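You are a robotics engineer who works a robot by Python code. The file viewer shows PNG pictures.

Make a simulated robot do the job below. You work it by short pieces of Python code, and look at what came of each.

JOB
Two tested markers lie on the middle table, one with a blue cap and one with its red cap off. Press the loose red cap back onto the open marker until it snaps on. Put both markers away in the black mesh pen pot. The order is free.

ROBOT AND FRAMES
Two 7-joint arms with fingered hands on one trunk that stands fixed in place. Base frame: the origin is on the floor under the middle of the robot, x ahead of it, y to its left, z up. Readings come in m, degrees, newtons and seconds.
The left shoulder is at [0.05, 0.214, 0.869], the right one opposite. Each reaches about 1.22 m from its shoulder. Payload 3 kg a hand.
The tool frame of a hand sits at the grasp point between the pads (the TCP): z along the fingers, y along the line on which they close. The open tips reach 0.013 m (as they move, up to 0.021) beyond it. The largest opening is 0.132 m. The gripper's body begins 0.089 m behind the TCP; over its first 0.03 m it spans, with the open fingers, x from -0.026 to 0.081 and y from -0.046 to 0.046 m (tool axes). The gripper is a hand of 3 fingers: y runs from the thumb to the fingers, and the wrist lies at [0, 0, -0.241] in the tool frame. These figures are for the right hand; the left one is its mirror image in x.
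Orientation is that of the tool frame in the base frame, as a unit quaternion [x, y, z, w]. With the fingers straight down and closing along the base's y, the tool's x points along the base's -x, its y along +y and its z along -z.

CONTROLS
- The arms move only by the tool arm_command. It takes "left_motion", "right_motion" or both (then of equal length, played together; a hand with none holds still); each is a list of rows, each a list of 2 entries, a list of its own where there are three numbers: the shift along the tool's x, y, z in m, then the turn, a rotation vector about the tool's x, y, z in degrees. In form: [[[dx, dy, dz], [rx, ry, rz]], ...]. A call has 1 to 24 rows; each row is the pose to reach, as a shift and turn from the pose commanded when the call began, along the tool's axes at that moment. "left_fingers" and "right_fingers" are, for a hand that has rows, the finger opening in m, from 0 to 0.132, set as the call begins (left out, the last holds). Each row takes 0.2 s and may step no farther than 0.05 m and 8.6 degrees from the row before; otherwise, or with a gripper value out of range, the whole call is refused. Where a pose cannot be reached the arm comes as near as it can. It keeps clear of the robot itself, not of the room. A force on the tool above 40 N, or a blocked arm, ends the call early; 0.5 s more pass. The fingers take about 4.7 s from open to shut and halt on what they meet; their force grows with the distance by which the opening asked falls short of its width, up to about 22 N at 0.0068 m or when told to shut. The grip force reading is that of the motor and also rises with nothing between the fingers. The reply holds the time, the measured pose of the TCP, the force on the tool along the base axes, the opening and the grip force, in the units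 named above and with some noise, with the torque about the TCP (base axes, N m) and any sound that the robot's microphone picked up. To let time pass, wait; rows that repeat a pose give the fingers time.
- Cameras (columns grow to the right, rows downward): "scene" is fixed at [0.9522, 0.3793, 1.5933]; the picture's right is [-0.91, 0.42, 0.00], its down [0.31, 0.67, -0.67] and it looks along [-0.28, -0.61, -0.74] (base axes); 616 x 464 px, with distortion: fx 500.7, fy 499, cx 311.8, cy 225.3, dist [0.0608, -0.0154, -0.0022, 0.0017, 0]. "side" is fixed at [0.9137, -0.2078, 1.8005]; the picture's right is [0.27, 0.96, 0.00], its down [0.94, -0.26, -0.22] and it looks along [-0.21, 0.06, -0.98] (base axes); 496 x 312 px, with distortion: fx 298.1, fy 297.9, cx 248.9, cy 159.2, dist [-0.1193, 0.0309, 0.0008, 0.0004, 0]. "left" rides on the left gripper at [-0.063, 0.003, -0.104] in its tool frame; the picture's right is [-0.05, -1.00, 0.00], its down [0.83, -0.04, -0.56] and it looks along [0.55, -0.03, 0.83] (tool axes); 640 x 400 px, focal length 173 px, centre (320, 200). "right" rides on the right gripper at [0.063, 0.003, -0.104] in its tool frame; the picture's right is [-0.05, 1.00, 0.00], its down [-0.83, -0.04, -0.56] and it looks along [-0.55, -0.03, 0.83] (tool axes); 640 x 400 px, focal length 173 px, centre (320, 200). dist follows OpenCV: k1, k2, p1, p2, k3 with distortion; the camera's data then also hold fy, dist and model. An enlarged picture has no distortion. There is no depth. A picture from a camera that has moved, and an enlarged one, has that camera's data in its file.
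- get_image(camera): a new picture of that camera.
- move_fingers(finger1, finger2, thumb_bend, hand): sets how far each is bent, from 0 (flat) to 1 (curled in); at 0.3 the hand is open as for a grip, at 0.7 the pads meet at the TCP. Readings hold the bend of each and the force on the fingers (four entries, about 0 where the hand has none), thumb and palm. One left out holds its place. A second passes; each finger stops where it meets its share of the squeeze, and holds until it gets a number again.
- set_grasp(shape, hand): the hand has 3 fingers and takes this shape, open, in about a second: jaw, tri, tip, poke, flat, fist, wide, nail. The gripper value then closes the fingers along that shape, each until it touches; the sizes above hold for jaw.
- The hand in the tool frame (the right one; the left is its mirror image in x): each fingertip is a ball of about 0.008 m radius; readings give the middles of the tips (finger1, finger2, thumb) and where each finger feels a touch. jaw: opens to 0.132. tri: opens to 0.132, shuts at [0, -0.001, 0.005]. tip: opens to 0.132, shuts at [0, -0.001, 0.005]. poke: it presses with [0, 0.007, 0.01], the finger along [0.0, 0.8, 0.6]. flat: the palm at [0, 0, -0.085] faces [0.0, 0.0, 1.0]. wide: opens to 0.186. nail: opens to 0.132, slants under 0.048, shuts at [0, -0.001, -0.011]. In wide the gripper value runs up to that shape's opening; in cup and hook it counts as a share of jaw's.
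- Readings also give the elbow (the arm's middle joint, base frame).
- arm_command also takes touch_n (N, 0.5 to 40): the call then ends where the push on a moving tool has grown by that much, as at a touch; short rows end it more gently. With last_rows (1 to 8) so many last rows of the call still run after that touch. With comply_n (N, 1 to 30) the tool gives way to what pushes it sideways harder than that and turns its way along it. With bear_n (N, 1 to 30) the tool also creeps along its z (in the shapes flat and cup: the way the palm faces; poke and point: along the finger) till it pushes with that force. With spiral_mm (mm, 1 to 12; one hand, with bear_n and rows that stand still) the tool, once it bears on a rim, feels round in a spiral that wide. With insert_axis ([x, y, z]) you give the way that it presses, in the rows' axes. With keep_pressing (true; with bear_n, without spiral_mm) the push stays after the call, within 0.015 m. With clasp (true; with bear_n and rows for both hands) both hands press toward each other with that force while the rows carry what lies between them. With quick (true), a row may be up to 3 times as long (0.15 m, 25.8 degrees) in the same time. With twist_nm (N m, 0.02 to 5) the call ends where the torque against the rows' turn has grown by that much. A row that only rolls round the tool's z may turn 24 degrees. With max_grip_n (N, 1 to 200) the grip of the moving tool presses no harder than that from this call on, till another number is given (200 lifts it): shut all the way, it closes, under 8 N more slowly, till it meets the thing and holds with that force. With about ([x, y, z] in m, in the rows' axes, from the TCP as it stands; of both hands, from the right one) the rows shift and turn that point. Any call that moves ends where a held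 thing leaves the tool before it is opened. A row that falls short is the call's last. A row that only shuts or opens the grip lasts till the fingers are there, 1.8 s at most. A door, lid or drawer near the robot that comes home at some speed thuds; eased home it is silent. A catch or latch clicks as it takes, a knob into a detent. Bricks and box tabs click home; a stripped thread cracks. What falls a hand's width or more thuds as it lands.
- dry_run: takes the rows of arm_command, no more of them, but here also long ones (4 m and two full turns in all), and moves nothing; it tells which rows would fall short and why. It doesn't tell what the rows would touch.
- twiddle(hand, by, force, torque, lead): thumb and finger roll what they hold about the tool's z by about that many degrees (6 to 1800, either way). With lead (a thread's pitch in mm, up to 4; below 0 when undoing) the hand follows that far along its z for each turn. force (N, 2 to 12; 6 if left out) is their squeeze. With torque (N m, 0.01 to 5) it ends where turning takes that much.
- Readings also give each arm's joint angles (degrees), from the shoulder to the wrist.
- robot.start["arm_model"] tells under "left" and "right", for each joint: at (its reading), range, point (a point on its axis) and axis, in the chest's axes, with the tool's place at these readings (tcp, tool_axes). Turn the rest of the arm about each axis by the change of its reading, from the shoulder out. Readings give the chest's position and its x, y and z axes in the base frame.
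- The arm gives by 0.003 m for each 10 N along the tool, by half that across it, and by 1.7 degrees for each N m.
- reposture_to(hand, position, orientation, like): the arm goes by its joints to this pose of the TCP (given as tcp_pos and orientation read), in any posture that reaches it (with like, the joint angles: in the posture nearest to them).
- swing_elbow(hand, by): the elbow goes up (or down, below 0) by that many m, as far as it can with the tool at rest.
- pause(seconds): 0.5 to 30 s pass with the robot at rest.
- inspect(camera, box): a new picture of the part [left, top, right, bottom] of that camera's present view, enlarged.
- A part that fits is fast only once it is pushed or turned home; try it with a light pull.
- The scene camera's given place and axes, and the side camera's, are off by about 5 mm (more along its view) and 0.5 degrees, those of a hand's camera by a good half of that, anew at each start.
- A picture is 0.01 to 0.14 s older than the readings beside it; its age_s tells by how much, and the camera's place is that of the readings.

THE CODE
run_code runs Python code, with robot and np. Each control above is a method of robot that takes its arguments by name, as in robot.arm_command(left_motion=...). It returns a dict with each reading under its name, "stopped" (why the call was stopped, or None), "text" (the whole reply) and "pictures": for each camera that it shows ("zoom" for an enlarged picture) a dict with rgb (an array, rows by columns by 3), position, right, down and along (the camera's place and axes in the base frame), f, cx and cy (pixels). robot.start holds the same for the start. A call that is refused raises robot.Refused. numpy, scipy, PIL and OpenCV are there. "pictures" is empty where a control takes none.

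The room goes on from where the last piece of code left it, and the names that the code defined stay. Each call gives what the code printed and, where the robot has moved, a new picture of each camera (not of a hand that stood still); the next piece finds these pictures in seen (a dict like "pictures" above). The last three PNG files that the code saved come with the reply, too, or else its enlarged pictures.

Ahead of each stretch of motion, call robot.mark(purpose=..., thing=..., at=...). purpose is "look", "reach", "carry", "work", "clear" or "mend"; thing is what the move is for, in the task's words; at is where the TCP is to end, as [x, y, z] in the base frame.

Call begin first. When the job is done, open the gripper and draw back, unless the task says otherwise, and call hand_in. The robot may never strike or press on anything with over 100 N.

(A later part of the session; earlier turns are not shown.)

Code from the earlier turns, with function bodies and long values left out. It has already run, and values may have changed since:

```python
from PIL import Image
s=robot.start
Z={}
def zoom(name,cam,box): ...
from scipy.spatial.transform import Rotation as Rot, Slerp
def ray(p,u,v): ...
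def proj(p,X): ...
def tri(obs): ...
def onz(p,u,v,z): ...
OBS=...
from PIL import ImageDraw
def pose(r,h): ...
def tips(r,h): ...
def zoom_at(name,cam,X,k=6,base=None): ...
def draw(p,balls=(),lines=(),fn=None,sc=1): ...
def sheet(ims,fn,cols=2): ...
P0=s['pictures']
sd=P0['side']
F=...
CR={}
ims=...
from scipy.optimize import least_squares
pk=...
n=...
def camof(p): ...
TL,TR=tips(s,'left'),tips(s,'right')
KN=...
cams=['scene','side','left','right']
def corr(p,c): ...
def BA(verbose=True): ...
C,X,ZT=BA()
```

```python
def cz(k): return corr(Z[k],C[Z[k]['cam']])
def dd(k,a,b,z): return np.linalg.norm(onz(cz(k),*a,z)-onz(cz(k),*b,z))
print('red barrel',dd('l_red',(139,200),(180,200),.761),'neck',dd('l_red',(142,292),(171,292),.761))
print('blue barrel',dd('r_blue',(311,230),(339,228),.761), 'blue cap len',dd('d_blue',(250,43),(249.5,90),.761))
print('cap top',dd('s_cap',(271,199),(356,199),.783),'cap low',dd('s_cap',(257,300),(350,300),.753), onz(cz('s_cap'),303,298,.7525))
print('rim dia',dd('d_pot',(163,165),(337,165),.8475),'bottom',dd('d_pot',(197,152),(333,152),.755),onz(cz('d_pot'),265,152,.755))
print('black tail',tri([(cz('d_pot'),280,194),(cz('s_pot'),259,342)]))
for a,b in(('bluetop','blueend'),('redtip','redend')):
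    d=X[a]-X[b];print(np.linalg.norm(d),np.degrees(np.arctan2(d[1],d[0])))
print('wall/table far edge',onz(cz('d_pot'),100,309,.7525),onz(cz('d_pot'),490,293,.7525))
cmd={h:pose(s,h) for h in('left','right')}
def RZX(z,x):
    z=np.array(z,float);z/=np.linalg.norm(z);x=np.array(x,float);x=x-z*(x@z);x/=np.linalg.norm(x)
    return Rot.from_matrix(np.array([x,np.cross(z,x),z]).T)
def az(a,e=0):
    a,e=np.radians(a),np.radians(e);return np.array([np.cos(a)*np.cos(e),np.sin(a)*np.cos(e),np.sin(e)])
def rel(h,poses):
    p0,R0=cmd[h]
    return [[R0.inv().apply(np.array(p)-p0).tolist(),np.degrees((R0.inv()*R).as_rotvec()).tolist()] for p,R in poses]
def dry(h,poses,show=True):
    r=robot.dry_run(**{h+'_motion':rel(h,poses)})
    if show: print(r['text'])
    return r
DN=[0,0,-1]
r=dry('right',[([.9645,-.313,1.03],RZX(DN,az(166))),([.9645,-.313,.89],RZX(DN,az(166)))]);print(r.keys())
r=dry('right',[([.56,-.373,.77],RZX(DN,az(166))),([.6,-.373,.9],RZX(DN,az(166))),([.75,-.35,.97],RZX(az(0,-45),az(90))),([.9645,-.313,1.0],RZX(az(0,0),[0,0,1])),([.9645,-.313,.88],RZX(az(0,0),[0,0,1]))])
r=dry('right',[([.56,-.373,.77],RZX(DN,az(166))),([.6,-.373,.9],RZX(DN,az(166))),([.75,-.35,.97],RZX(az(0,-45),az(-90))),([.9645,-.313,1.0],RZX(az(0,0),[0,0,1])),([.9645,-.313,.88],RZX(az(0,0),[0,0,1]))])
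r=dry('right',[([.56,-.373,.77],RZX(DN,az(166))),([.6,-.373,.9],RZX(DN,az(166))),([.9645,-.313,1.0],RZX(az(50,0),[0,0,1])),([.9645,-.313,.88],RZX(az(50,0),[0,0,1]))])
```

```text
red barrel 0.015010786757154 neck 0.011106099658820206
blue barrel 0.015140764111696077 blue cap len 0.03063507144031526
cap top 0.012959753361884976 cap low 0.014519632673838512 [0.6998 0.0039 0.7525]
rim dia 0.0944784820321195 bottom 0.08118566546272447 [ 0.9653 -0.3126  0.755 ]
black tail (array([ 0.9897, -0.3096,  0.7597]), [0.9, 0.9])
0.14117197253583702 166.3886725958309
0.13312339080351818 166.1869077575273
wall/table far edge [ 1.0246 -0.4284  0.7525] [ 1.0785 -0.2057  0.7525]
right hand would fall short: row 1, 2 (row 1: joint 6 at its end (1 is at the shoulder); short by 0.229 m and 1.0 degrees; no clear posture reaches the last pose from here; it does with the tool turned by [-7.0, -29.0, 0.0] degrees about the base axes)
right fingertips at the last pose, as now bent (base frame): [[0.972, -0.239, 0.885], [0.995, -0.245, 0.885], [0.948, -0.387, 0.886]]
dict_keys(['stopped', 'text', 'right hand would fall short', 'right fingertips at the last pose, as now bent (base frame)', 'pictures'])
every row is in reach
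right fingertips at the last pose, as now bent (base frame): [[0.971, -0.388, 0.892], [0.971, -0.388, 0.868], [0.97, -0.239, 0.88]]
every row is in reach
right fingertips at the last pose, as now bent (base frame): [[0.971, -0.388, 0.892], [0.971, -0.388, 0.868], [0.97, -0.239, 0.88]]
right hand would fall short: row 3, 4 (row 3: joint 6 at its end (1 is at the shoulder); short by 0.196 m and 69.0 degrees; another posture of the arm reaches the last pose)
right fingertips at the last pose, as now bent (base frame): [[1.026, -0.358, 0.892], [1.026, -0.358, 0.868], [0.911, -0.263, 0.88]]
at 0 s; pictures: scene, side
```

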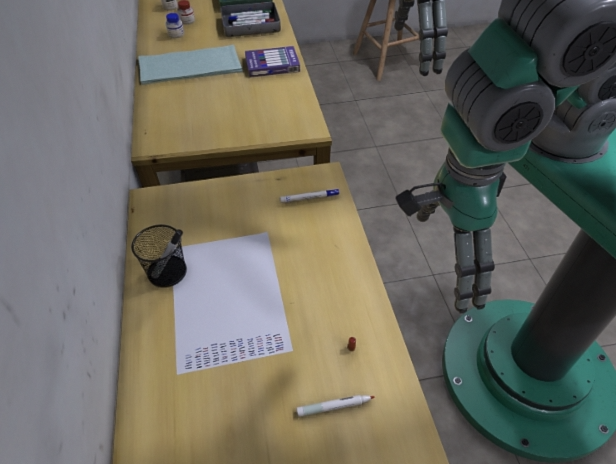

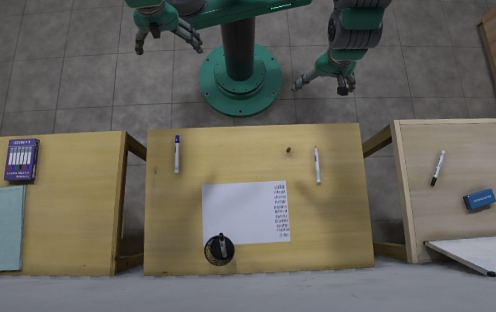

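```python
def ok(h,poses):
    t=dry(h,poses,False)['text'].split('\n')[0]
    return ('every row' in t),t
def leanR(a,t,xa): # lean t deg towards azimuth a
    return Rot.from_rotvec(-np.radians(t)*az(a+90))*RZX(DN,az(xa))
def minlean(h,p,a,xa):
    for t in range(0,90,4):
        if ok(h,[(p,leanR(a,t,xa))])[0]: return t
for z in(.87,.92,.98): print('pot R',z,minlean('right',[.93,-.313,z],-6,166),minlean('right',[.88,-.313,z],-6,166))
for z in(.77,.82,.88): print('red L',z,[minlean('left',[x,.088,z],-14,166) for x in(.76,.79,.82)])
for z in(.78,.85,.92): print('cap R',z,minlean('right',[.70,.004,z],18,166),'cap L',minlean('left',[.70,.004,z],-18,166))
for z in(.77,.82): print('red R',z,[minlean('right',[x,.088,z],22,166) for x in(.76,.79,.82)])
for e in(0,-15):
  for z in(.88,1.0):
    print('pot L',e,z,ok('left',[([.75,-.1,1.0],RZX(az(-30,-45),az(150))),([.9645,-.313,z],RZX(az(-30,e),[0,0,-1]))]))
    print('pot L up',e,z,ok('left',[([.75,-.1,1.0],RZX(az(-30,-45),az(240))),([.9645,-.313,z],RZX(az(-30,e),[0,0,1]))]))
```

```text
pot R 0.87 20 8
pot R 0.92 20 12
pot R 0.98 24 16
red L 0.77 [0, 0, 0]
red L 0.82 [0, 0, 0]
red L 0.88 [0, 0, 0]
cap R 0.78 24 cap L 0
cap R 0.85 0 cap L 0
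cap R 0.92 0 cap L 0
red R 0.77 [44, 48, 52]
red R 0.82 [52, 56, 60]
pot L 0 0.88 (True, 'every row is in reach')
pot L up 0 0.88 (True, 'every row is in reach')
pot L 0 1.0 (True, 'every row is in reach')
pot L up 0 1.0 (True, 'every row is in reach')
pot L -15 0.88 (True, 'every row is in reach')
pot L up -15 0.88 (True, 'every row is in reach')
pot L -15 1.0 (True, 'every row is in reach')
pot L up -15 1.0 (False, 'left hand would fall short: row 2 (row 2: joint 7 at its end (1 is at the shoulder); short by 0.009 m and 2.0 degrees; another posture of the arm reaches the last pose)')
at 0 s; pictures: scene, side
```

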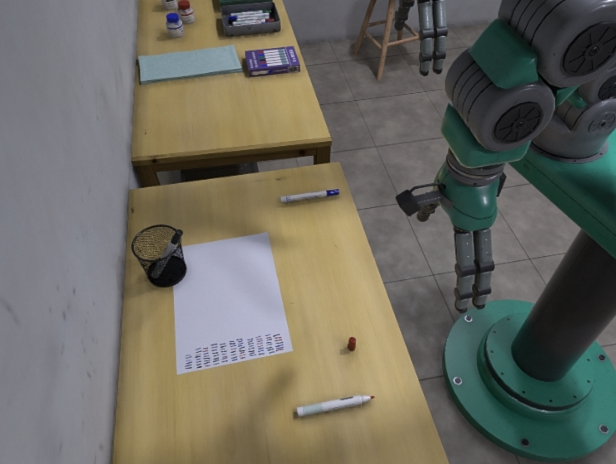

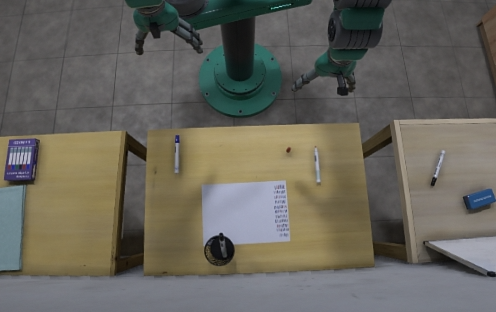

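```python
from scipy.interpolate import CubicSpline,PchipInterpolator
from scipy.spatial.transform import RotationSpline
def ease(n,ramp=3):
    w=np.array([min(1,(i+1)/(ramp+1),(n-i)/(ramp+1)) for i in range(n)]);return np.cumsum(w)/w.sum()
def path(h,wps,n=None,vs=.04,ws=7.5,ramp=3,start=None):
    W=[start or cmd[h]]+[(np.array(p,float),R) for p,R in wps]
    d=[max(np.linalg.norm(b[0]-a[0])/vs,np.degrees((a[1].inv()*b[1]).magnitude())/ws,1e-3) for a,b in zip(W,W[1:])]
    t=np.r_[0,np.cumsum(d)]
    ps=PchipInterpolator(t,np.array([w[0] for w in W]));Rs=Rot.concatenate([w[1] for w in W])
    rs=Slerp(t,Rs)
    tt=np.linspace(0,t[-1],400);pp=ps(tt);RR=rs(tt)
    c=np.r_[0,np.cumsum(np.maximum(np.maximum(np.linalg.norm(np.diff(pp,axis=0),axis=1)/vs,np.degrees((RR[:-1].inv()*RR[1:]).magnitude())/ws),1e-9))]
    if n is None: n=int(np.ceil(c[-1]))+ramp
    u=np.clip(np.interp(ease(n,ramp)*c[-1],c,tt),0,t[-1])
    return [(ps(x),rs(x)) for x in u]
last=s
def show(r,hs):
    print('t',r['t'],'stopped:',r['stopped'])
    for l in r['text'].split('\n'):
        if l.startswith(('t:','chest')): continue
        if l.startswith(('left_','right_')) and not any(l.startswith(h) for h in hs): continue
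        print(' ',l)
def go(left=None,right=None,**kw):
    global last
    a={};M={'left':left,'right':right}
    for h,m in M.items():
        if m is not None: a[h+'_motion']=rel(h,m)
    r=robot.arm_command(**a,**kw);last=r
    for h,m in M.items():
        if m is not None: cmd[h]=pose(r,h) if (r['stopped'] or 'bear_n' in kw or 'comply_n' in kw) else (np.array(m[-1][0],float),m[-1][1])
    show(r,[h for h in M if M[h] is not None]);return r
ub=az(166.4)
gb=X['bluetop']-0.024*ub
Rb=RZX(DN,ub)
pre=np.r_[gb[:2],0.80]
robot.mark(purpose='reach',thing='marker with the blue cap',at=[gb[0],gb[1],0.769])
r=go(right=path('right',[(pre,Rb)],n=19),right_fingers=0.028)
print(pre)
```

```text
t 4.2 stopped: None
  right_tcp_pos: [0.5624, -0.375, 0.8015]
  right_orientation: [0.116, 0.993, 0.0, -0.001]
  right_contact_force: [-1.0, -0.4, -0.7]
  right_wrist_torque: [-0.03, 0.0, -0.02]
  right_opening: 0.0265
  right_gripper_force: 0.0
  right_shape: jaw
  right_bend: [0.62, 0.62, 0.62]
  right_finger forces: [0.0, 0.0, 0.0, 0.1, 0.0, 0.0]
  right_fingertips: [[0.0122, 0.0212, 0.0048], [-0.0127, 0.0218, 0.0056], [0.0002, -0.0237, 0.0043]]
  right_joint angles: [16.1, 12.0, 2.0, 25.8, -4.9, 13.7, -91.4]
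  right_elbow: [0.4213, -0.3375, 1.2887]
  right joints allow a turn about the tool's z of: [290.0, -100.0]
[ 0.5594 -0.3732  0.8   ]
at 4 s; pictures: scene, right, side
```

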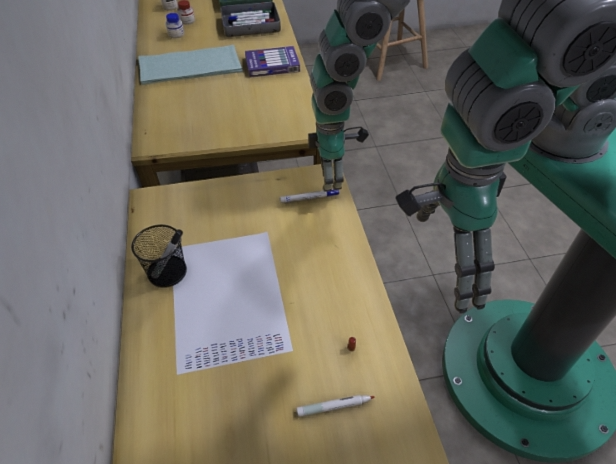

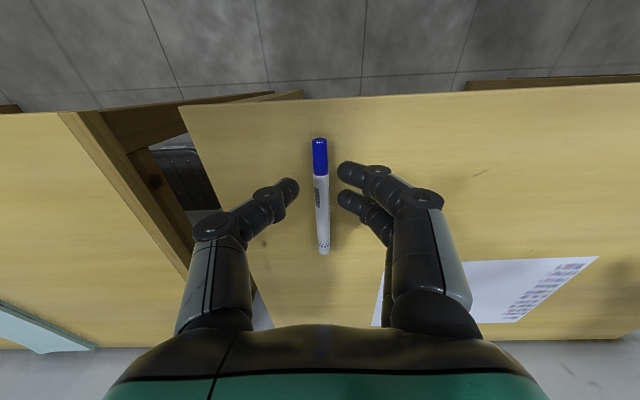

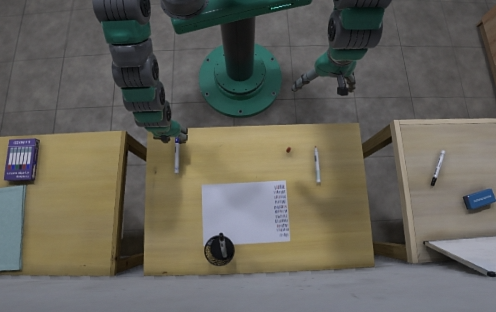

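```python
def zk(name,cam,Xp,k=6):
    base=P0[cam] if cam in('scene','side') else HP[cam]
    p=zoom_at(name,cam,Xp,k,base=base);p['cam']=cam;return cz(name)
HP={'left':P0['left'],'right':seen['right']}
r1=last
T=tips(last,'right');B=[(t,.008) for t in T]
ims=[draw(zk('r1_a','right',T.mean(0)+[0.005,0,0],3),B,[(X['bluetop'],X['blueend'])]),
draw(zk('s1_a','scene',T.mean(0),6),B,[(X['bluetop'],X['blueend'])]),
draw(zk('d1_a','side',T.mean(0),6),B,[(X['bluetop'],X['blueend'])])]
sheet(ims,'a.png')
def crops(names,cam,tag,fn):
    ims=[]
    for k in names:
        p=zk(tag+k,cam,X[k]);u,v=proj(p,X[k]);u0,v0=int(u)-50,int(v)-50;CR[tag+k]=(u0,v0)
        im=Image.fromarray(p['rgb']).crop((u0,v0,u0+100,v0+100)).resize((300,300),Image.LANCZOS)
        ImageDraw.Draw(im).text((3,3),tag+k,fill=(255,0,0));ims.append(im)
    sheet(ims,fn,4)
crops(['tA','knot','pB','pC','papercorner'],'right','r1','b.png')
print([ (Z[k]['position'],Z[k]['along']) for k in Z if k.startswith('r1')])
print(robot.get_image(camera='right')['text'])
print(dry('right',[cmd['right']])['text'])
```

```text
[(array([ 0.5019, -0.3585,  0.9047]), array([ 0.5315, -0.1539, -0.833 ])), (array([ 0.5019, -0.3585,  0.9047]), array([ 0.5315, -0.1539, -0.833 ])), (array([ 0.5019, -0.3585,  0.9047]), array([ 0.5315, -0.1539, -0.833 ])), (array([ 0.5019, -0.3585,  0.9047]), array([ 0.5315, -0.1539, -0.833 ])), (array([ 0.5019, -0.3585,  0.9047]), array([ 0.5315, -0.1539, -0.833 ])), (array([ 0.5019, -0.3585,  0.9047]), array([ 0.5315, -0.1539, -0.833 ]))]
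taken
every row is in reach
right fingertips at the last pose, as now bent (base frame): [[0.554, -0.351, 0.795], [0.577, -0.356, 0.795], [0.555, -0.396, 0.796]]
every row is in reach
right fingertips at the last pose, as now bent (base frame): [[0.554, -0.351, 0.795], [0.577, -0.356, 0.795], [0.555, -0.396, 0.796]]
at 4 s; pictures: scene, side, a.png, b.png
```

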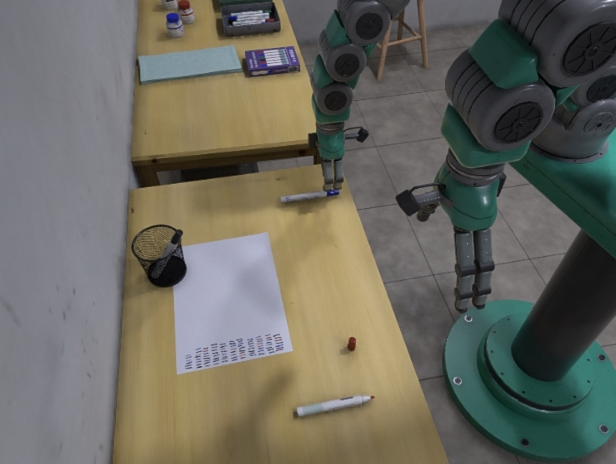

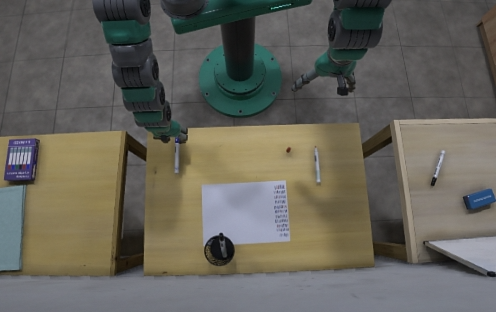

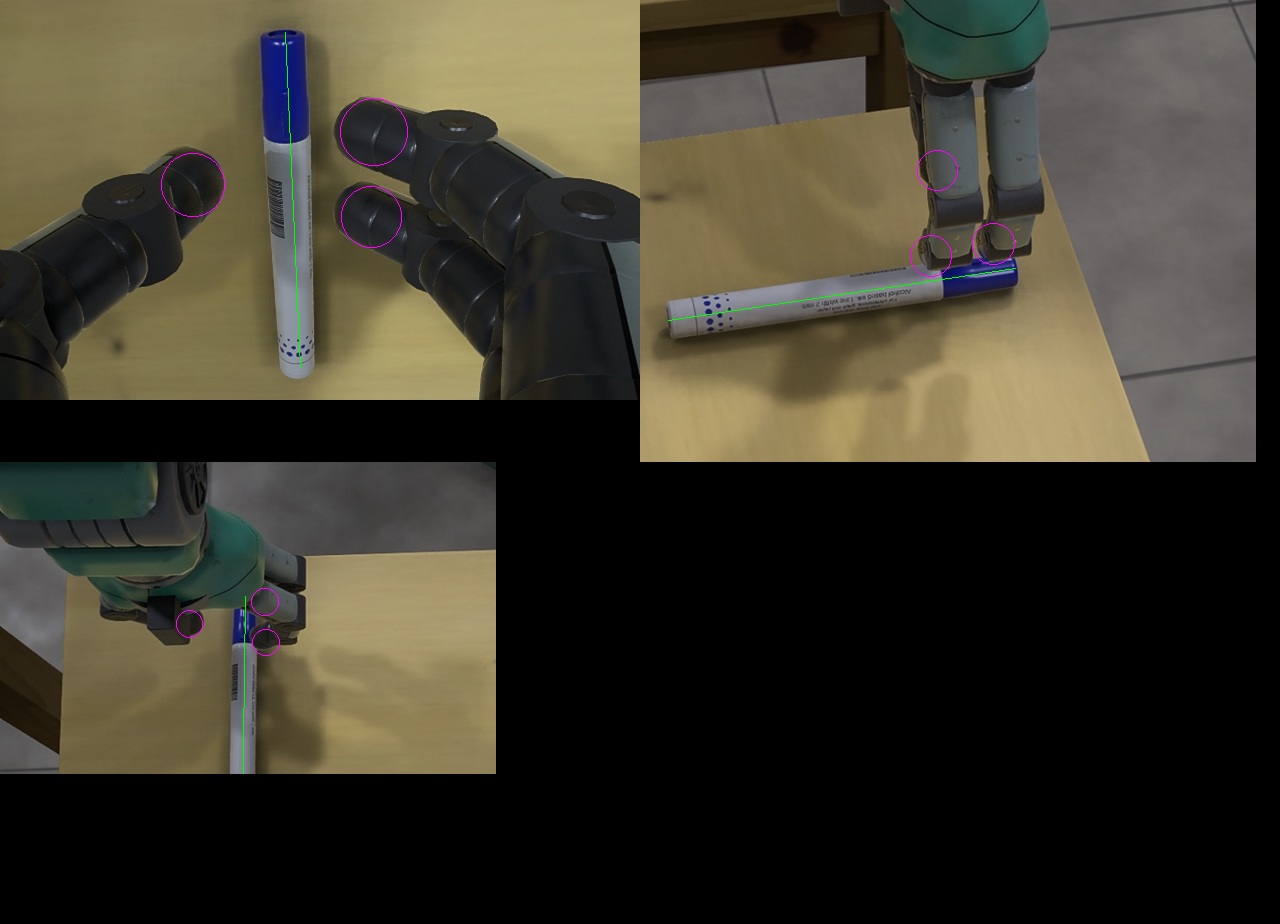

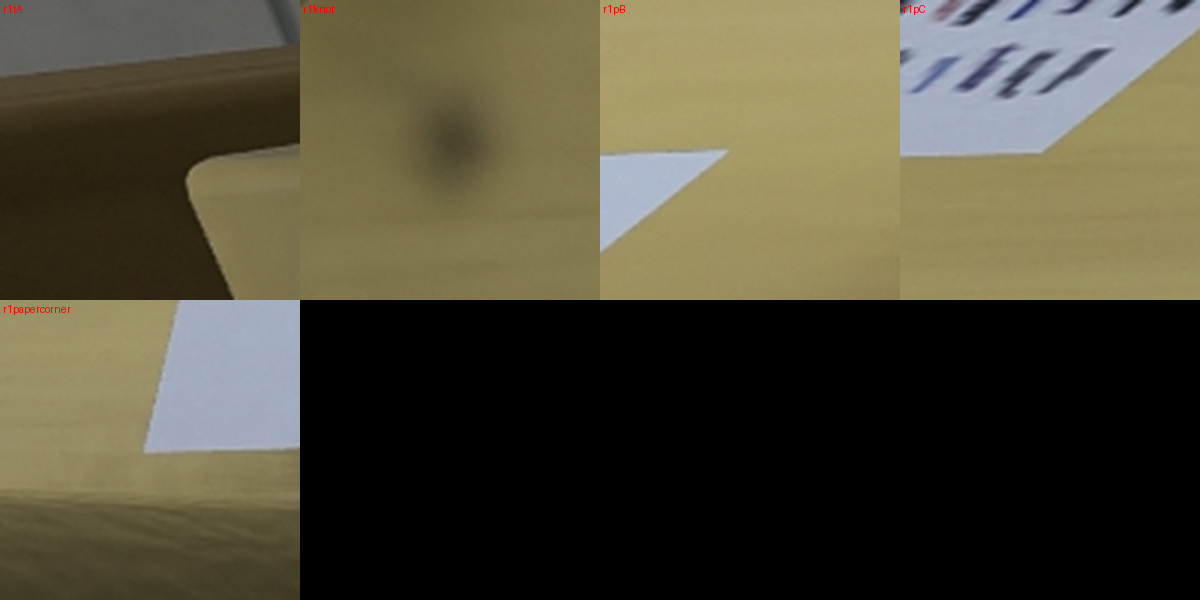

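```python
p0,R0=cmd['right']
xy=p0[:2]+0.002*ub[:2]
zs=[.796,.791,.786,.781,.776,.772,.7695,.768,.767,.766,.765,.764,.763,.762]
r=go(right=[(np.r_[p0[:2]+(xy-p0[:2])*min(1,(i+1)/4),z],R0) for i,z in enumerate(zs)],touch_n=2.5)
```

```text
t 7.4 stopped: stopped in row 14 (right hand): the force on the tool changed by as much as was asked; the commanded pose now lies on the row's line, as far along as the tool got
  right_tcp_pos: [0.5587, -0.3734, 0.7641]
  right_orientation: [0.121, 0.993, 0.0, -0.001]
  right_contact_force: [-0.7, 0.9, -0.3]
  right_wrist_torque: [-0.06, 0.01, 0.03]
  right_opening: 0.0282
  right_gripper_force: 0.2
  right_shape: jaw
  right_bend: [0.61, 0.61, 0.61]
  right_finger forces: [0.2, 0.1, 0.1, 0.0, 0.2, 0.0]
  right_fingertips: [[0.0118, 0.0216, 0.0058], [-0.0121, 0.0229, 0.0054], [0.0002, -0.0237, 0.0043]]
  right_joint angles: [16.1, 13.1, 1.9, 26.3, -5.2, 11.9, -90.6]
  right_elbow: [0.4362, -0.3408, 1.2667]
  right joints allow a turn about the tool's z of: [290.0, -100.0]
  stopped in row 14 (right hand): the force on the tool changed by as much as was asked; the commanded pose now lies on the row's line, as far along as the tool got
at 7 s; pictures: scene, right, side
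```

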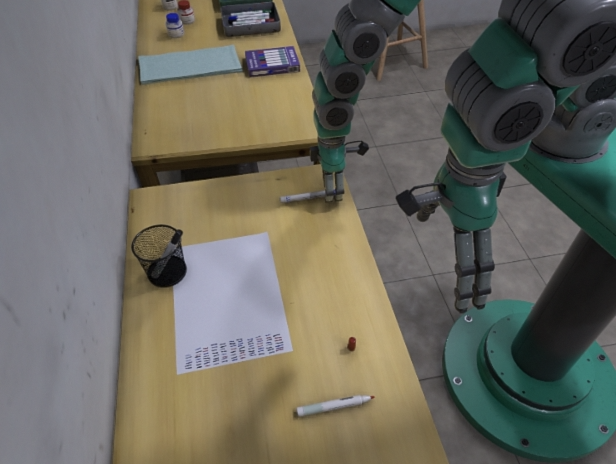

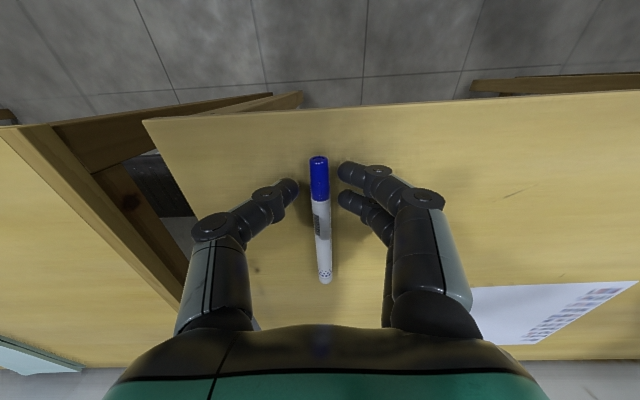

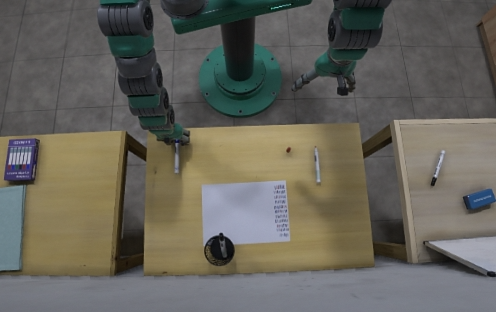

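```python
import re,ast
def getcmd(h,n=14):
    # commanded pose, from dry runs (nothing moves)
    rng=np.random.default_rng(0);D=[];Y=[]
    for i in range(n):
        d=rng.uniform(-.002,.002,3)
        t=robot.dry_run(**{h+'_motion':[[d.tolist(),[0,0,0]]]})
        v=t[h+' fingertips at the last pose, as now bent (base frame)']
        D.append(d);Y.append(np.mean(v,0))
    R=cmd[h][1]
    return np.mean(np.array(Y)-R.apply(np.array(D)+np.mean(last[h+'_fingertips'],0)),0)
cmd['right']=(cmd['right'][0],Rb)
r=go(right=[cmd['right']]*2,right_fingers=0.0,max_grip_n=10)
```

```text
t 9.1 stopped: None
  right_tcp_pos: [0.5587, -0.3734, 0.7641]
  right_orientation: [0.121, 0.993, 0.0, -0.001]
  right_contact_force: [-0.2, -0.3, -0.1]
  right_mean force: [-0.21, -0.2, 0.49]
  right_wrist_torque: [0.02, -0.04, 0.03]
  right_opening: 0.0098
  right_gripper_force: 10.2
  right_shape: jaw
  right_bend: [0.67, 0.67, 0.67]
  right_finger forces: [4.5, 4.9, 0.1, 0.0, 9.1, 0.0]
  right_fingertips: [[0.0121, 0.0126, 0.0047], [-0.0114, 0.0134, 0.0044], [0.0004, -0.0133, 0.0038]]
  right_touch: [[0.0106, 0.0074, 0.005], [-0.0114, 0.0081, 0.0061], [0.0001, -0.0073, 0.0055]]
  right_joint angles: [16.1, 13.1, 1.9, 26.3, -5.1, 11.9, -90.6]
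  right_elbow: [0.4362, -0.3408, 1.2667]
  right joints allow a turn about the tool's z of: [290.0, -100.0]
at 9 s; pictures: scene, right, side
```

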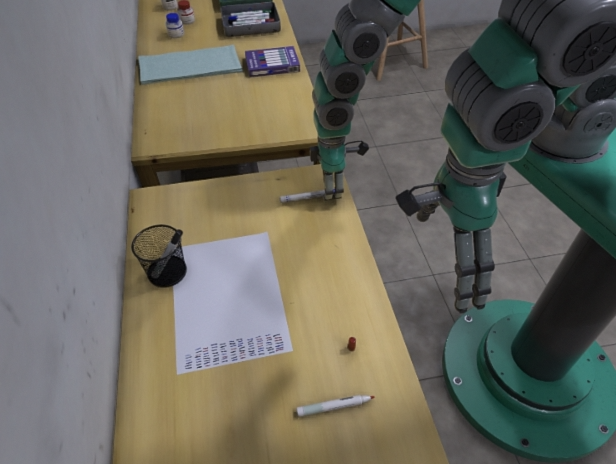

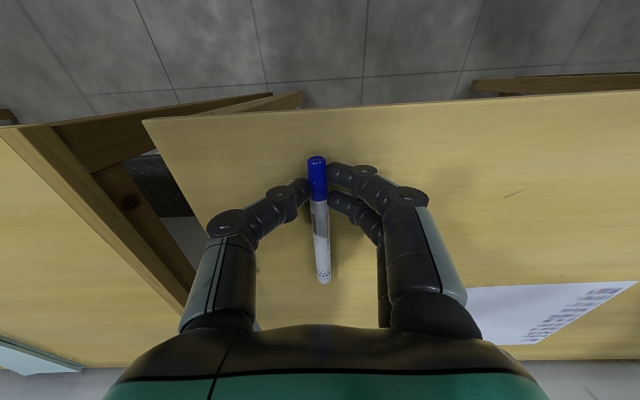

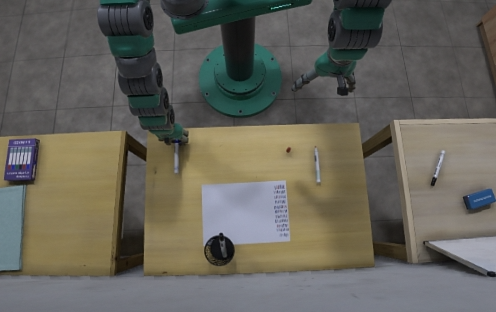

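```python
PC=np.array([.9649,-.3127]);ZR=.847;ZB=.756
BK=(np.array([.9897,-.3096,.7597]),np.array([.918,-.2923,.8794]))
def seg(a,b,n=25): return np.linspace(np.array(a,float),np.array(b,float),n)
def dseg(P,S):
    a,b=S;d=b-a;t=np.clip((P-a)@d/(d@d),0,1);return np.linalg.norm(P-a-t[...,None]*d,axis=-1)
def handpts(op=0.0,h='right'):
    L=[]
    for x,sg in((.012,1),(-.012,1),(0,-1)):
        J=[(x,sg*.033,-.087),(x,sg*(.041+op*.25),-.041),(x,sg*(.028+op*.42),-.011),(x,sg*(.013+op*.5),.005)]
        for a,b,r in zip(J,J[1:],(.012,.011,.009)): L+=[np.r_[p,r] for p in seg(a,b,6)]
    for y in(-.02,0,.02):
        for z in(-.112,-.13): L.append([0,y,z,.03])
    for z in(-.15,-.17): L.append([0,0,z,.04])
    for z in(-.22,-.25): L.append([0,0,z,.07])
    m=1 if h=='right' else -1
    L+=[[m*.066,0,-.106,.02],[m*.045,0,-.115,.015],[-m*.035,0,-.115,.015]]
    return np.array(L)
wn=az(-13.6)[:2];w0=np.array([1.0246,-.4284])
def drim(P): return np.hypot(np.linalg.norm(P[...,:2]-PC,axis=-1)-.0445,P[...,2]-ZR)-.003
def handclear(p,R,op,others,h='right'):
    H=handpts(op,h);P=p+R.apply(H[:,:3]);r=H[:,3]
    return np.array([(dseg(P,S)-r-.0075).min() for S in others]+[(drim(P)-r).min(),((w0-P[:,:2])@wn-r).min()])
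def redbest(others):
    best=(-1,)
    for lean in(20,24):
      for a in range(150,231,10):
        u=az(a,90-lean)
        g=np.array([[x,y] for x in np.arange(-.02,.03,.002) for y in np.arange(-.03,.03,.002)])
        Fo=np.c_[g+PC,np.full(len(g),.759)]
        P=Fo[:,None]+np.linspace(0.004,.2,50)[None,:,None]*u
        c=np.min([dseg(P,S).min(1)-.015 for S in others]+[drim(P).min(1)-.0075,.029-np.linalg.norm(g,axis=1)],0)
        c[(Fo+.125*u)[:,0]>(.93 if lean==20 else .945)]=-1
        i=c.argmax()
        if c[i]>best[0]: best=(round(c[i],4),lean,a,Fo[i])
    return best
def blueplan(fa,ra,rr,yaw,drop):
    foot=np.r_[PC+.025*az(fa)[:2],.760];rim=np.r_[PC+rr*az(ra)[:2],ZR];u=(rim-foot)/np.linalg.norm(rim-foot)
    hz=az(yaw);hz[2]=-(hz[:2]@u[:2])/u[2];R=RZX(hz,u)
    p=foot+drop*u-R.apply([-.118,0,.006])
    return p,R,foot,u
for fa,ra in[(-160,-50),(-150,-25),(-135,-10),(-120,5),(-105,20),(-90,35),(-75,50),(-110,-10),(-90,10),(-70,30)]:
    p,R,foot,u=blueplan(fa,ra,.029,5,.008);S=(foot,foot+.141*u)
    print(fa,ra,'lean %.0f'%np.degrees(np.arccos(u[2])),'bk %.4f'%(dseg(seg(*S),BK).min()-.015),p,handclear(p,R,.02,[BK]),redbest([BK,S]))
```

```text
-160 -50 lean 27 bk 0.0092 [ 0.9904 -0.3394  0.8748] [0.0152 0.0025 0.0299] (np.float64(0.0057), 24, 150, array([ 0.9449, -0.3007,  0.759 ]))
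-150 -25 lean 29 bk 0.0063 [ 0.9988 -0.3253  0.8732] [0.0141 0.0013 0.0236] (np.float64(0.0057), 24, 150, array([ 0.9449, -0.3007,  0.759 ]))
-135 -10 lean 29 bk 0.0057 [ 1.0006 -0.3148  0.8732] [0.0111 0.0031 0.0236] (np.float64(0.0057), 24, 150, array([ 0.9449, -0.3007,  0.759 ]))
-120 5 lean 29 bk 0.0047 [ 0.9996 -0.3041  0.873 ] [0.008  0.0058 0.027 ] (np.float64(0.0057), 24, 150, array([ 0.9449, -0.3007,  0.759 ]))
-105 20 lean 29 bk 0.0033 [ 0.9957 -0.2941  0.8727] [0.0058 0.0063 0.0337] (np.float64(0.0057), 24, 150, array([ 0.9449, -0.3007,  0.759 ]))
-90 35 lean 29 bk 0.0016 [ 0.9893 -0.2854  0.8722] [0.0064 0.0059 0.0435] (np.float64(0.0057), 24, 150, array([ 0.9449, -0.3007,  0.759 ]))
-75 50 lean 29 bk -0.0004 [ 0.9809 -0.2786  0.8715] [0.0111 0.0066 0.0556] (np.float64(0.0057), 24, 150, array([ 0.9449, -0.3007,  0.759 ]))
-110 -10 lean 25 bk 0.0090 [ 0.9994 -0.3125  0.8762] [0.0057 0.0076 0.0258] (np.float64(0.0057), 24, 150, array([ 0.9449, -0.3007,  0.759 ]))
-90 10 lean 25 bk 0.0066 [ 0.9966 -0.2989  0.8758] [0.0041 0.0093 0.0325] (np.float64(0.0057), 24, 150, array([ 0.9449, -0.3007,  0.759 ]))
-70 30 lean 25 bk 0.0034 [ 0.9893 -0.287   0.8751] [0.0055 0.0082 0.0444] (np.float64(0.0057), 24, 150, array([ 0.9449, -0.3007,  0.759 ]))
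at 9 s; pictures: none, as the robot has not moved
```

```python
def redbest(others):
    best=(-1,)
    for lean in(18,22,26):
      for a in range(150,231,10):
        u=az(a,90-lean)
        g=np.array([[x,y] for x in np.arange(-.02,.03,.0015) for y in np.arange(-.03,.03,.0015)])
        Fo=np.c_[g+PC,np.full(len(g),.759)]
        P=Fo[:,None]+np.linspace(0.004,.2,50)[None,:,None]*u
        rl=Fo+u*(ZR-.759)/u[2]
        c=np.min([dseg(P,S).min(1)-.015 for S in others]+[drim(P).min(1)-.0075,.029-np.linalg.norm(g,axis=1),.034-np.linalg.norm(rl[:,:2]-PC,axis=1)],0)
        c[(Fo+.125*u)[:,0]>.86+lean*.0033*np.cos(np.radians(a-174))]=-1
        i=c.argmax()
        if c[i]>best[0]: best=(round(float(c[i]),4),lean,a,Fo[i])
    return best
for fa,ra in[(-160,-50),(-150,-25),(-135,-10),(-120,5),(-105,20),(-90,35),(-75,50),(-110,-10),(-90,10),(-70,30)]:
    p,R,foot,u=blueplan(fa,ra,.029,10,.010);S=(foot,foot+.141*u)
    print(fa,ra,'lean %.0f'%np.degrees(np.arccos(u[2])),'bk %.4f'%(dseg(seg(*S),BK).min()-.015),p,handclear(p,R,.02,[BK]),redbest([BK,S]))
p,R,foot,u=blueplan(-95,18,.029,10,.010)
print(np.degrees((Rb.inv()*R).as_rotvec()),R.as_matrix())
for yaw in(-5,5,10,15,20):
    p,R,foot,u=blueplan(-95,18,.029,yaw,.010)
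    mid=RZX(az(yaw/2,-55),az(76))
    print(yaw,np.degrees((Rb.inv()*mid).as_rotvec()),ok('right',[([.5587,-.3734,.9],Rb),([.75,-.34,1.0],mid),(p+.1*u,R),(p,R)]))
```

```text
-160 -50 lean 27 bk 0.0092 [ 0.9913 -0.3401  0.8765] [0.0184 0.0041 0.0274] (0.0003, 22, 200, array([ 0.9659, -0.3052,  0.759 ]))
-150 -25 lean 29 bk 0.0063 [ 0.9998 -0.3258  0.875 ] [0.0166 0.0028 0.0212] (0.0003, 22, 200, array([ 0.9659, -0.3052,  0.759 ]))
-135 -10 lean 29 bk 0.0057 [ 1.0016 -0.315   0.875 ] [0.0128 0.0042 0.0213] (0.0005, 22, 190, array([ 0.9674, -0.3097,  0.759 ]))
-120 5 lean 29 bk 0.0047 [ 1.0005 -0.3041  0.8749] [0.0089 0.0065 0.0247] (0.0009, 22, 200, array([ 0.9674, -0.3082,  0.759 ]))
-105 20 lean 29 bk 0.0033 [ 0.9965 -0.2939  0.8746] [0.0068 0.0086 0.0315] (0.0009, 22, 200, array([ 0.9674, -0.3082,  0.759 ]))
-90 35 lean 29 bk 0.0016 [ 0.9899 -0.285   0.8741] [0.0082 0.0079 0.0413] (0.0015, 22, 200, array([ 0.9689, -0.3112,  0.759 ]))
-75 50 lean 29 bk -0.0004 [ 0.9813 -0.2781  0.8735] [0.0109 0.0082 0.0535] (0.0015, 22, 200, array([ 0.9689, -0.3112,  0.759 ]))
-110 -10 lean 25 bk 0.0090 [ 1.0003 -0.3126  0.8781] [0.0072 0.0088 0.0236] (0.0015, 22, 200, array([ 0.9689, -0.3112,  0.759 ]))
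-90 10 lean 25 bk 0.0066 [ 0.9973 -0.2988  0.8777] [0.0032 0.0117 0.0303] (0.0015, 22, 200, array([ 0.9689, -0.3112,  0.759 ]))
-70 30 lean 25 bk 0.0034 [ 0.9897 -0.2867  0.8771] [0.0071 0.0099 0.0424] (0.0021, 22, 190, array([ 0.9704, -0.3157,  0.759 ]))
[-85.4794   5.1412 119.229 ] [[ 0.3037  0.2725  0.913 ]
 [ 0.3456 -0.9245  0.161 ]
 [ 0.8879  0.2666 -0.375 ]]
-5 [-31.7437 -21.996   85.364 ] (True, 'every row is in reach')
5 [-33.3396 -19.3501  84.5736] (True, 'every row is in reach')
10 [-34.0617 -17.9771  84.2014] (True, 'every row is in reach')
15 [-34.7318 -16.5724  83.8479] (True, 'every row is in reach')
20 [-35.3488 -15.1369  83.5155] (True, 'every row is in reach')
at 9 s; pictures: scene, side
```

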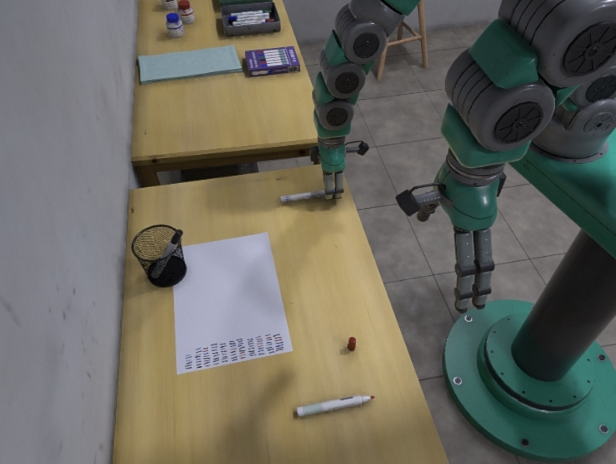

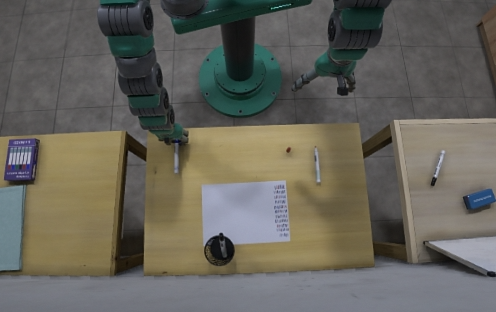

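```python
pB,RB,footB,uB=blueplan(-92,24,.028,12,.0)
print(pB,handclear(pB+[0,0,.008],RB,.02,[BK]),dseg(seg(footB,footB+.141*uB),BK).min()-.015)
pc=getcmd('right');print(pc,cmd['right'][0])
cmd['right']=(pc,Rb)
def bez(P,t):
    P=[np.array(p,float) for p in P]
    while len(P)>1: P=[a*(1-t)+b*t for a,b in zip(P,P[1:])]
    return P[0]
def slerp(Ra,Rb_,t): return Ra*Rot.from_rotvec((Ra.inv()*Rb_).as_rotvec()*t)
def steps(h,m):
    W=[cmd[h]]+list(m)
    return max(np.linalg.norm(b[0]-a[0]) for a,b in zip(W,W[1:])),max(np.degrees((a[1].inv()*b[1]).magnitude()) for a,b in zip(W,W[1:]))
hov=pB+[0,0,.112]
e=ease(24,5);er=np.r_[0,0,0,ease(21,2)]
mv=[(bez([pc,pc+[0,0,.2],hov+[-.1,-.03,.06],hov],a),slerp(Rb,RB,b)) for a,b in zip(e,er)]
print(steps('right',mv))
for p,R in mv:
    M=p+R.apply(seg([-.118,0,.006],[.023,0,.006]))
    print(p,M[0],'%.3f %.3f'%(dseg(M,BK).min()-.015,drim(M).min()-.0075),handclear(p,R,0,[BK]))
print(ok('right',mv))
```

```text
[ 0.9904 -0.295   0.867 ] [0.0014 0.0076 0.0375] 0.003665742553478721
[ 0.559  -0.3739  0.7646] [ 0.5587 -0.3734  0.7641]
(np.float64(0.032561246684322386), np.float64(7.602284437111619))
[ 0.559  -0.3739  0.7698] [ 0.6737 -0.4016  0.7638] 0.277 0.262 [0.3068 0.3179 0.3953]
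[ 0.5596 -0.3738  0.7801] [ 0.6743 -0.4016  0.7741] 0.272 0.259 [0.3093 0.3186 0.3948]
[ 0.5616 -0.3735  0.7951] [ 0.6763 -0.4013  0.7891] 0.265 0.253 [0.3124 0.3191 0.3929]
[ 0.5662 -0.3728  0.8143] [ 0.6799 -0.4045  0.808 ] 0.258 0.247 [0.3131 0.3177 0.3883]
[ 0.5749 -0.3715  0.837 ] [ 0.6861 -0.4108  0.8299] 0.250 0.241 [0.3028 0.3089 0.3802]
[ 0.5892 -0.3694  0.8623] [ 0.6957 -0.4197  0.8531] 0.243 0.235 [0.2884 0.297  0.3685]
[ 0.6073 -0.3666  0.8854] [ 0.708  -0.4271  0.8734] 0.235 0.228 [0.2734 0.2826 0.355 ]
[ 0.6286 -0.3633  0.9065] [ 0.7226 -0.4331  0.8906] 0.226 0.220 [0.2564 0.2662 0.3402]
[ 0.6528 -0.3595  0.9254] [ 0.7391 -0.4375  0.905 ] 0.217 0.211 [0.237  0.2493 0.3244]
[ 0.6793 -0.3552  0.9422] [ 0.7572 -0.4403  0.9165] 0.207 0.201 [0.2176 0.2326 0.3081]
[ 0.7076 -0.3506  0.9568] [ 0.7765 -0.4413  0.9253] 0.194 0.189 [0.1988 0.2138 0.2853]
[ 0.7372 -0.3457  0.9693] [ 0.7966 -0.4405  0.9314] 0.177 0.176 [0.1776 0.1955 0.2581]
[ 0.7676 -0.3406  0.9796] [ 0.8174 -0.438   0.935 ] 0.159 0.162 [0.1577 0.1789 0.2309]
[ 0.7984 -0.3352  0.9877] [ 0.8383 -0.4337  0.9361] 0.140 0.147 [0.1401 0.1644 0.2042]
[ 0.8291 -0.3297  0.9937] [ 0.8592 -0.4277  0.9349] 0.123 0.131 [0.1254 0.1527 0.1783]
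[ 0.859  -0.3242  0.9975] [ 0.8797 -0.42    0.9315] 0.108 0.114 [0.1128 0.1441 0.1521]
[ 0.8879 -0.3186  0.9991] [ 0.8994 -0.4107  0.926 ] 0.095 0.097 [0.1007 0.1353 0.1273]
[ 0.9151 -0.3131  0.9985] [ 0.9181 -0.4     0.9185] 0.085 0.079 [0.0941 0.1304 0.1044]
[ 0.9402 -0.3077  0.9957] [ 0.9354 -0.388   0.9092] 0.076 0.062 [0.0896 0.1266 0.0838]
[ 0.9591 -0.3033  0.9917] [ 0.9474 -0.3757  0.8991] 0.069 0.046 [0.0874 0.1231 0.0693]
[ 0.9728 -0.2999  0.9873] [ 0.955  -0.3633  0.8893] 0.062 0.032 [0.0877 0.12   0.0585]
[ 0.9821 -0.2974  0.9834] [ 0.9594 -0.3509  0.8805] 0.051 0.024 [0.0884 0.1172 0.05  ]
[ 0.9877 -0.2958  0.9805] [ 0.9625 -0.3422  0.8748] 0.043 0.021 [0.0885 0.1142 0.045 ]
[ 0.9904 -0.295   0.979 ] [ 0.964  -0.3377  0.872 ] 0.040 0.021 [0.0888 0.112  0.0426]
(True, 'every row is in reach')
at 9 s; pictures: scene, side
```

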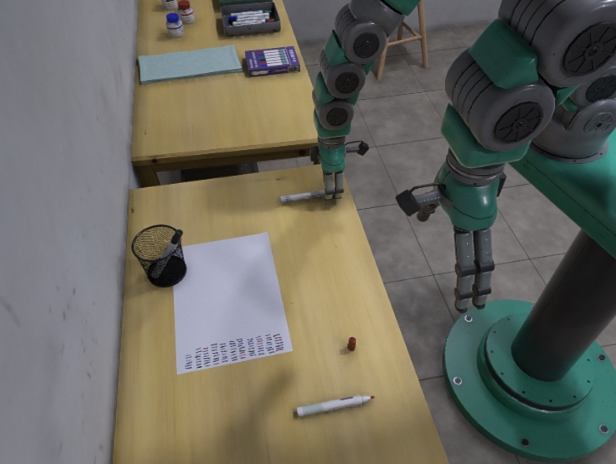

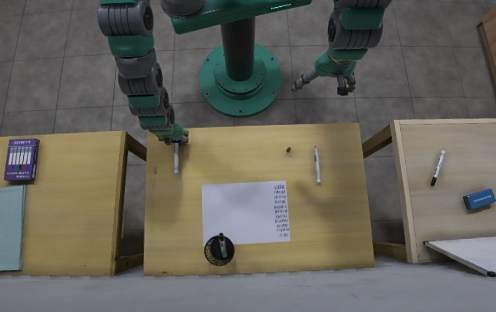

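```python
robot.mark(purpose='carry',thing='marker with the blue cap',at=(pB+[0,0,.008]).tolist())
r=go(right=mv)
HP['right']=robot.get_image(camera='right')['pictures']['right']
p,R=pose(r,'right');M=p+R.apply([[-.118,0,.006],[.023,0,.006]])
ring=[np.r_[PC+.0445*az(a)[:2],ZR] for a in range(0,361,10)]
B=[(t,.008) for t in tips(r,'right')]
ims=[draw(zk('r2','right',[.96,-.315,.87],2),B,[M,ring,BK]),
draw(zk('s2','scene',[.96,-.315,.91],3),B,[M,ring,BK]),
draw(zk('d2','side',[.95,-.315,.91],4),B,[M,ring,BK])]
sheet(ims,'a.png')
```

```text
t 14.4 stopped: None
  right_tcp_pos: [0.9897, -0.2938, 0.9792]
  right_orientation: [0.797, 0.211, 0.566, 0.029]
  right_contact_force: [-1.1, 0.7, -0.1]
  right_wrist_torque: [0.0, 0.0, -0.02]
  right_opening: 0.0098
  right_gripper_force: 10.6
  right_shape: jaw
  right_bend: [0.68, 0.67, 0.67]
  right_finger forces: [4.3, 5.2, 0.0, 0.0, 9.6, 0.0]
  right_fingertips: [[0.0121, 0.0126, 0.0047], [-0.0121, 0.0127, 0.0048], [0.0004, -0.0133, 0.0038]]
  right_touch: [[0.0103, 0.0056, 0.0048], [-0.0111, 0.0072, 0.0052], [-0.0001, -0.0074, 0.0047]]
  right_joint angles: [-22.9, 19.2, 26.7, 11.5, 61.3, 8.1, -26.6]
  right_elbow: [0.5034, -0.3032, 1.177]
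  right joints allow a turn about the tool's z of: [220.0, -160.0]
at 14 s; pictures: scene, right, side, a.png
```

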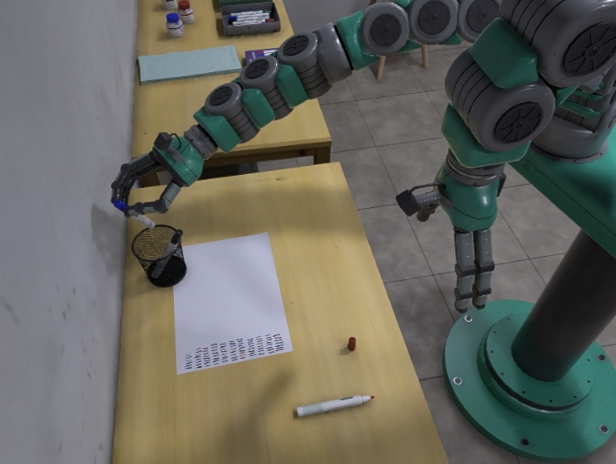

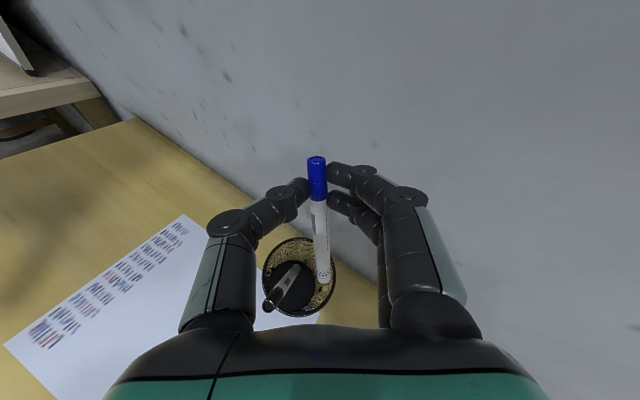

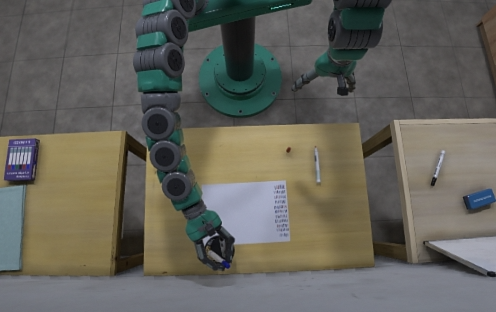

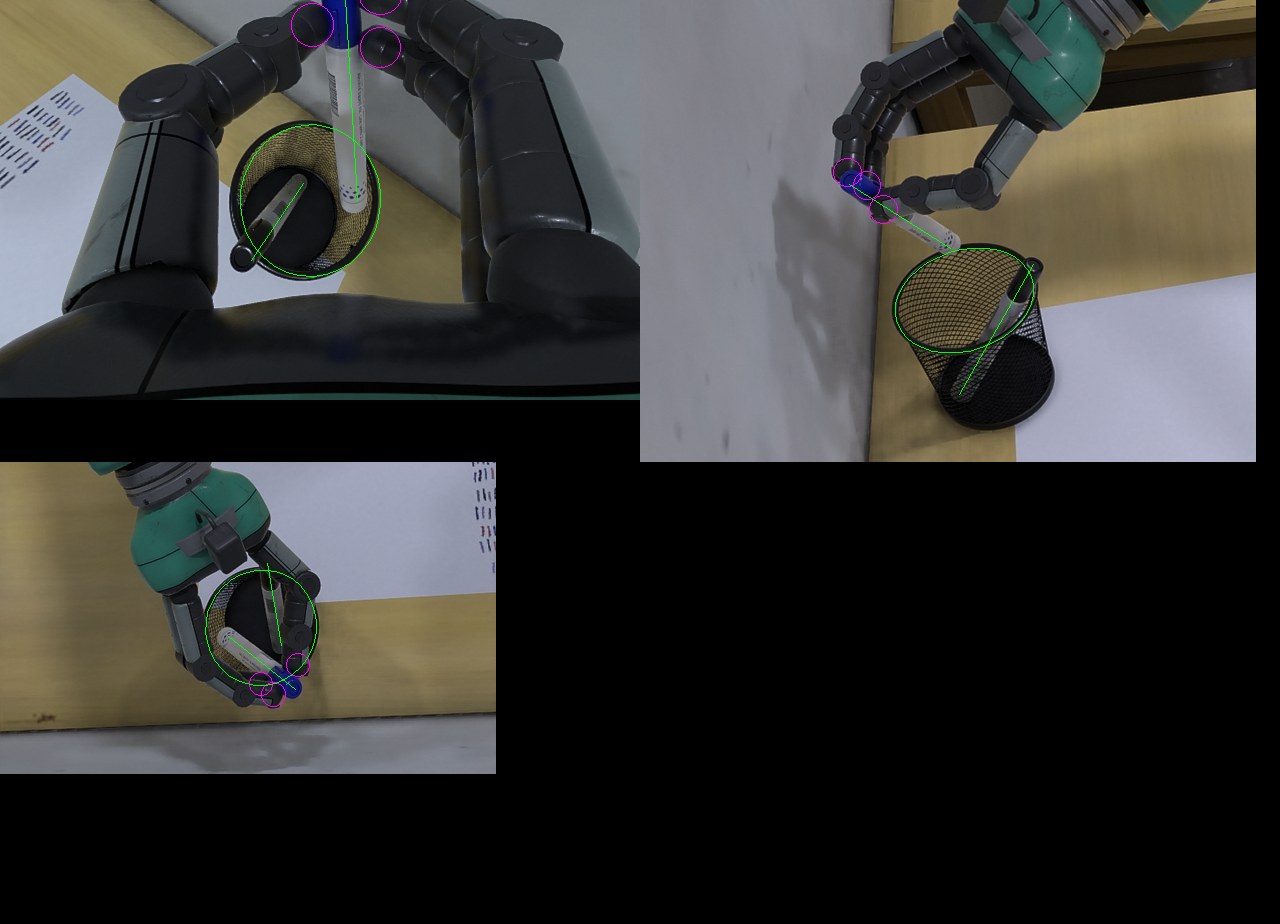

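```python
p,R=pose(last,'right')
for n,o in{'thumbPIP':[('r2',165,92),('s2',973-640,184),('d2',308,586-462)],'f1PIP':[('r2',520,38),('s2',875-640,75)],'thumbDIP':[('r2',266,32),('s2',912-640,189),('d2',302,636-462)],'top':[('s2',851-640,180),('d2',293,688-462)]}.items():
    Xn,e=tri([(cz(k),u,v) for k,u,v in o]);print(n,R.inv().apply(Xn-p),e)
def handpts(op=0.0,h='right'):
    L=[]
    for x,sg in((.012,1),(-.012,1),(0,-1)):
        J=[(x,sg*.033,-.087),(x,sg*(.045+op*.25),-.04),(x,sg*(.028+op*.42),-.011),(x,sg*(.013+op*.5),.005)]
        for a,b,r in zip(J,J[1:],(.013,.012,.009)): L+=[np.r_[p,r] for p in seg(a,b,6)]
    for y in(-.022,0,.022):
        for z in(-.11,-.125): L.append([0,y,z,.028])
    for y in np.linspace(-.036,.036,7):
        for x in(-.016,.016): L.append([x,y,-.096,.011])
    for z in(-.15,-.17): L.append([0,0,z,.04])
    for z in(-.22,-.25): L.append([0,0,z,.07])
    m=1 if h=='right' else -1
    L+=[[m*.066,0,-.106,.02],[m*.045,0,-.115,.015],[-m*.04,0,-.112,.015]]
    return np.array(L)
for yaw in(0,6,12,18,24,30):
    pp,RR,_,_=blueplan(-92,24,.028,yaw,0)
    print(yaw,[handclear(pp+[0,0,d],RR,.02,[BK])[:2] for d in(.005,.012,.02)],ok('right',[(pp+[0,0,.012],RR)])[0])
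```

```text
thumbPIP [ 0.0122 -0.0434 -0.045 ] [1.0, 0.1, 0.9]
f1PIP [ 0.0221  0.0417 -0.0431] [1.5, 1.5]
thumbDIP [ 0.0126 -0.0231 -0.0179] [1.9, 1.5, 0.5]
top [0.0235 0.0011 0.004 ] [0.1, 0.1]
0 [array([0.0055, 0.0025]), array([0.0085, 0.0087]), array([0.012 , 0.0162])] True
6 [array([0.0054, 0.003 ]), array([0.0079, 0.0096]), array([0.0121, 0.0174])] True
12 [array([0.0001, 0.004 ]), array([0.0034, 0.0108]), array([0.0084, 0.0188])] True
18 [array([-0.0048,  0.0054]), array([0.0001, 0.0124]), array([0.0065, 0.0204])] True
24 [array([-0.0068,  0.0064]), array([-0.0017,  0.0131]), array([0.0051, 0.021 ])] True
30 [array([-0.0085,  0.005 ]), array([-0.002 ,  0.0119]), array([0.0049, 0.0198])] True
at 14 s; pictures: scene, side
```

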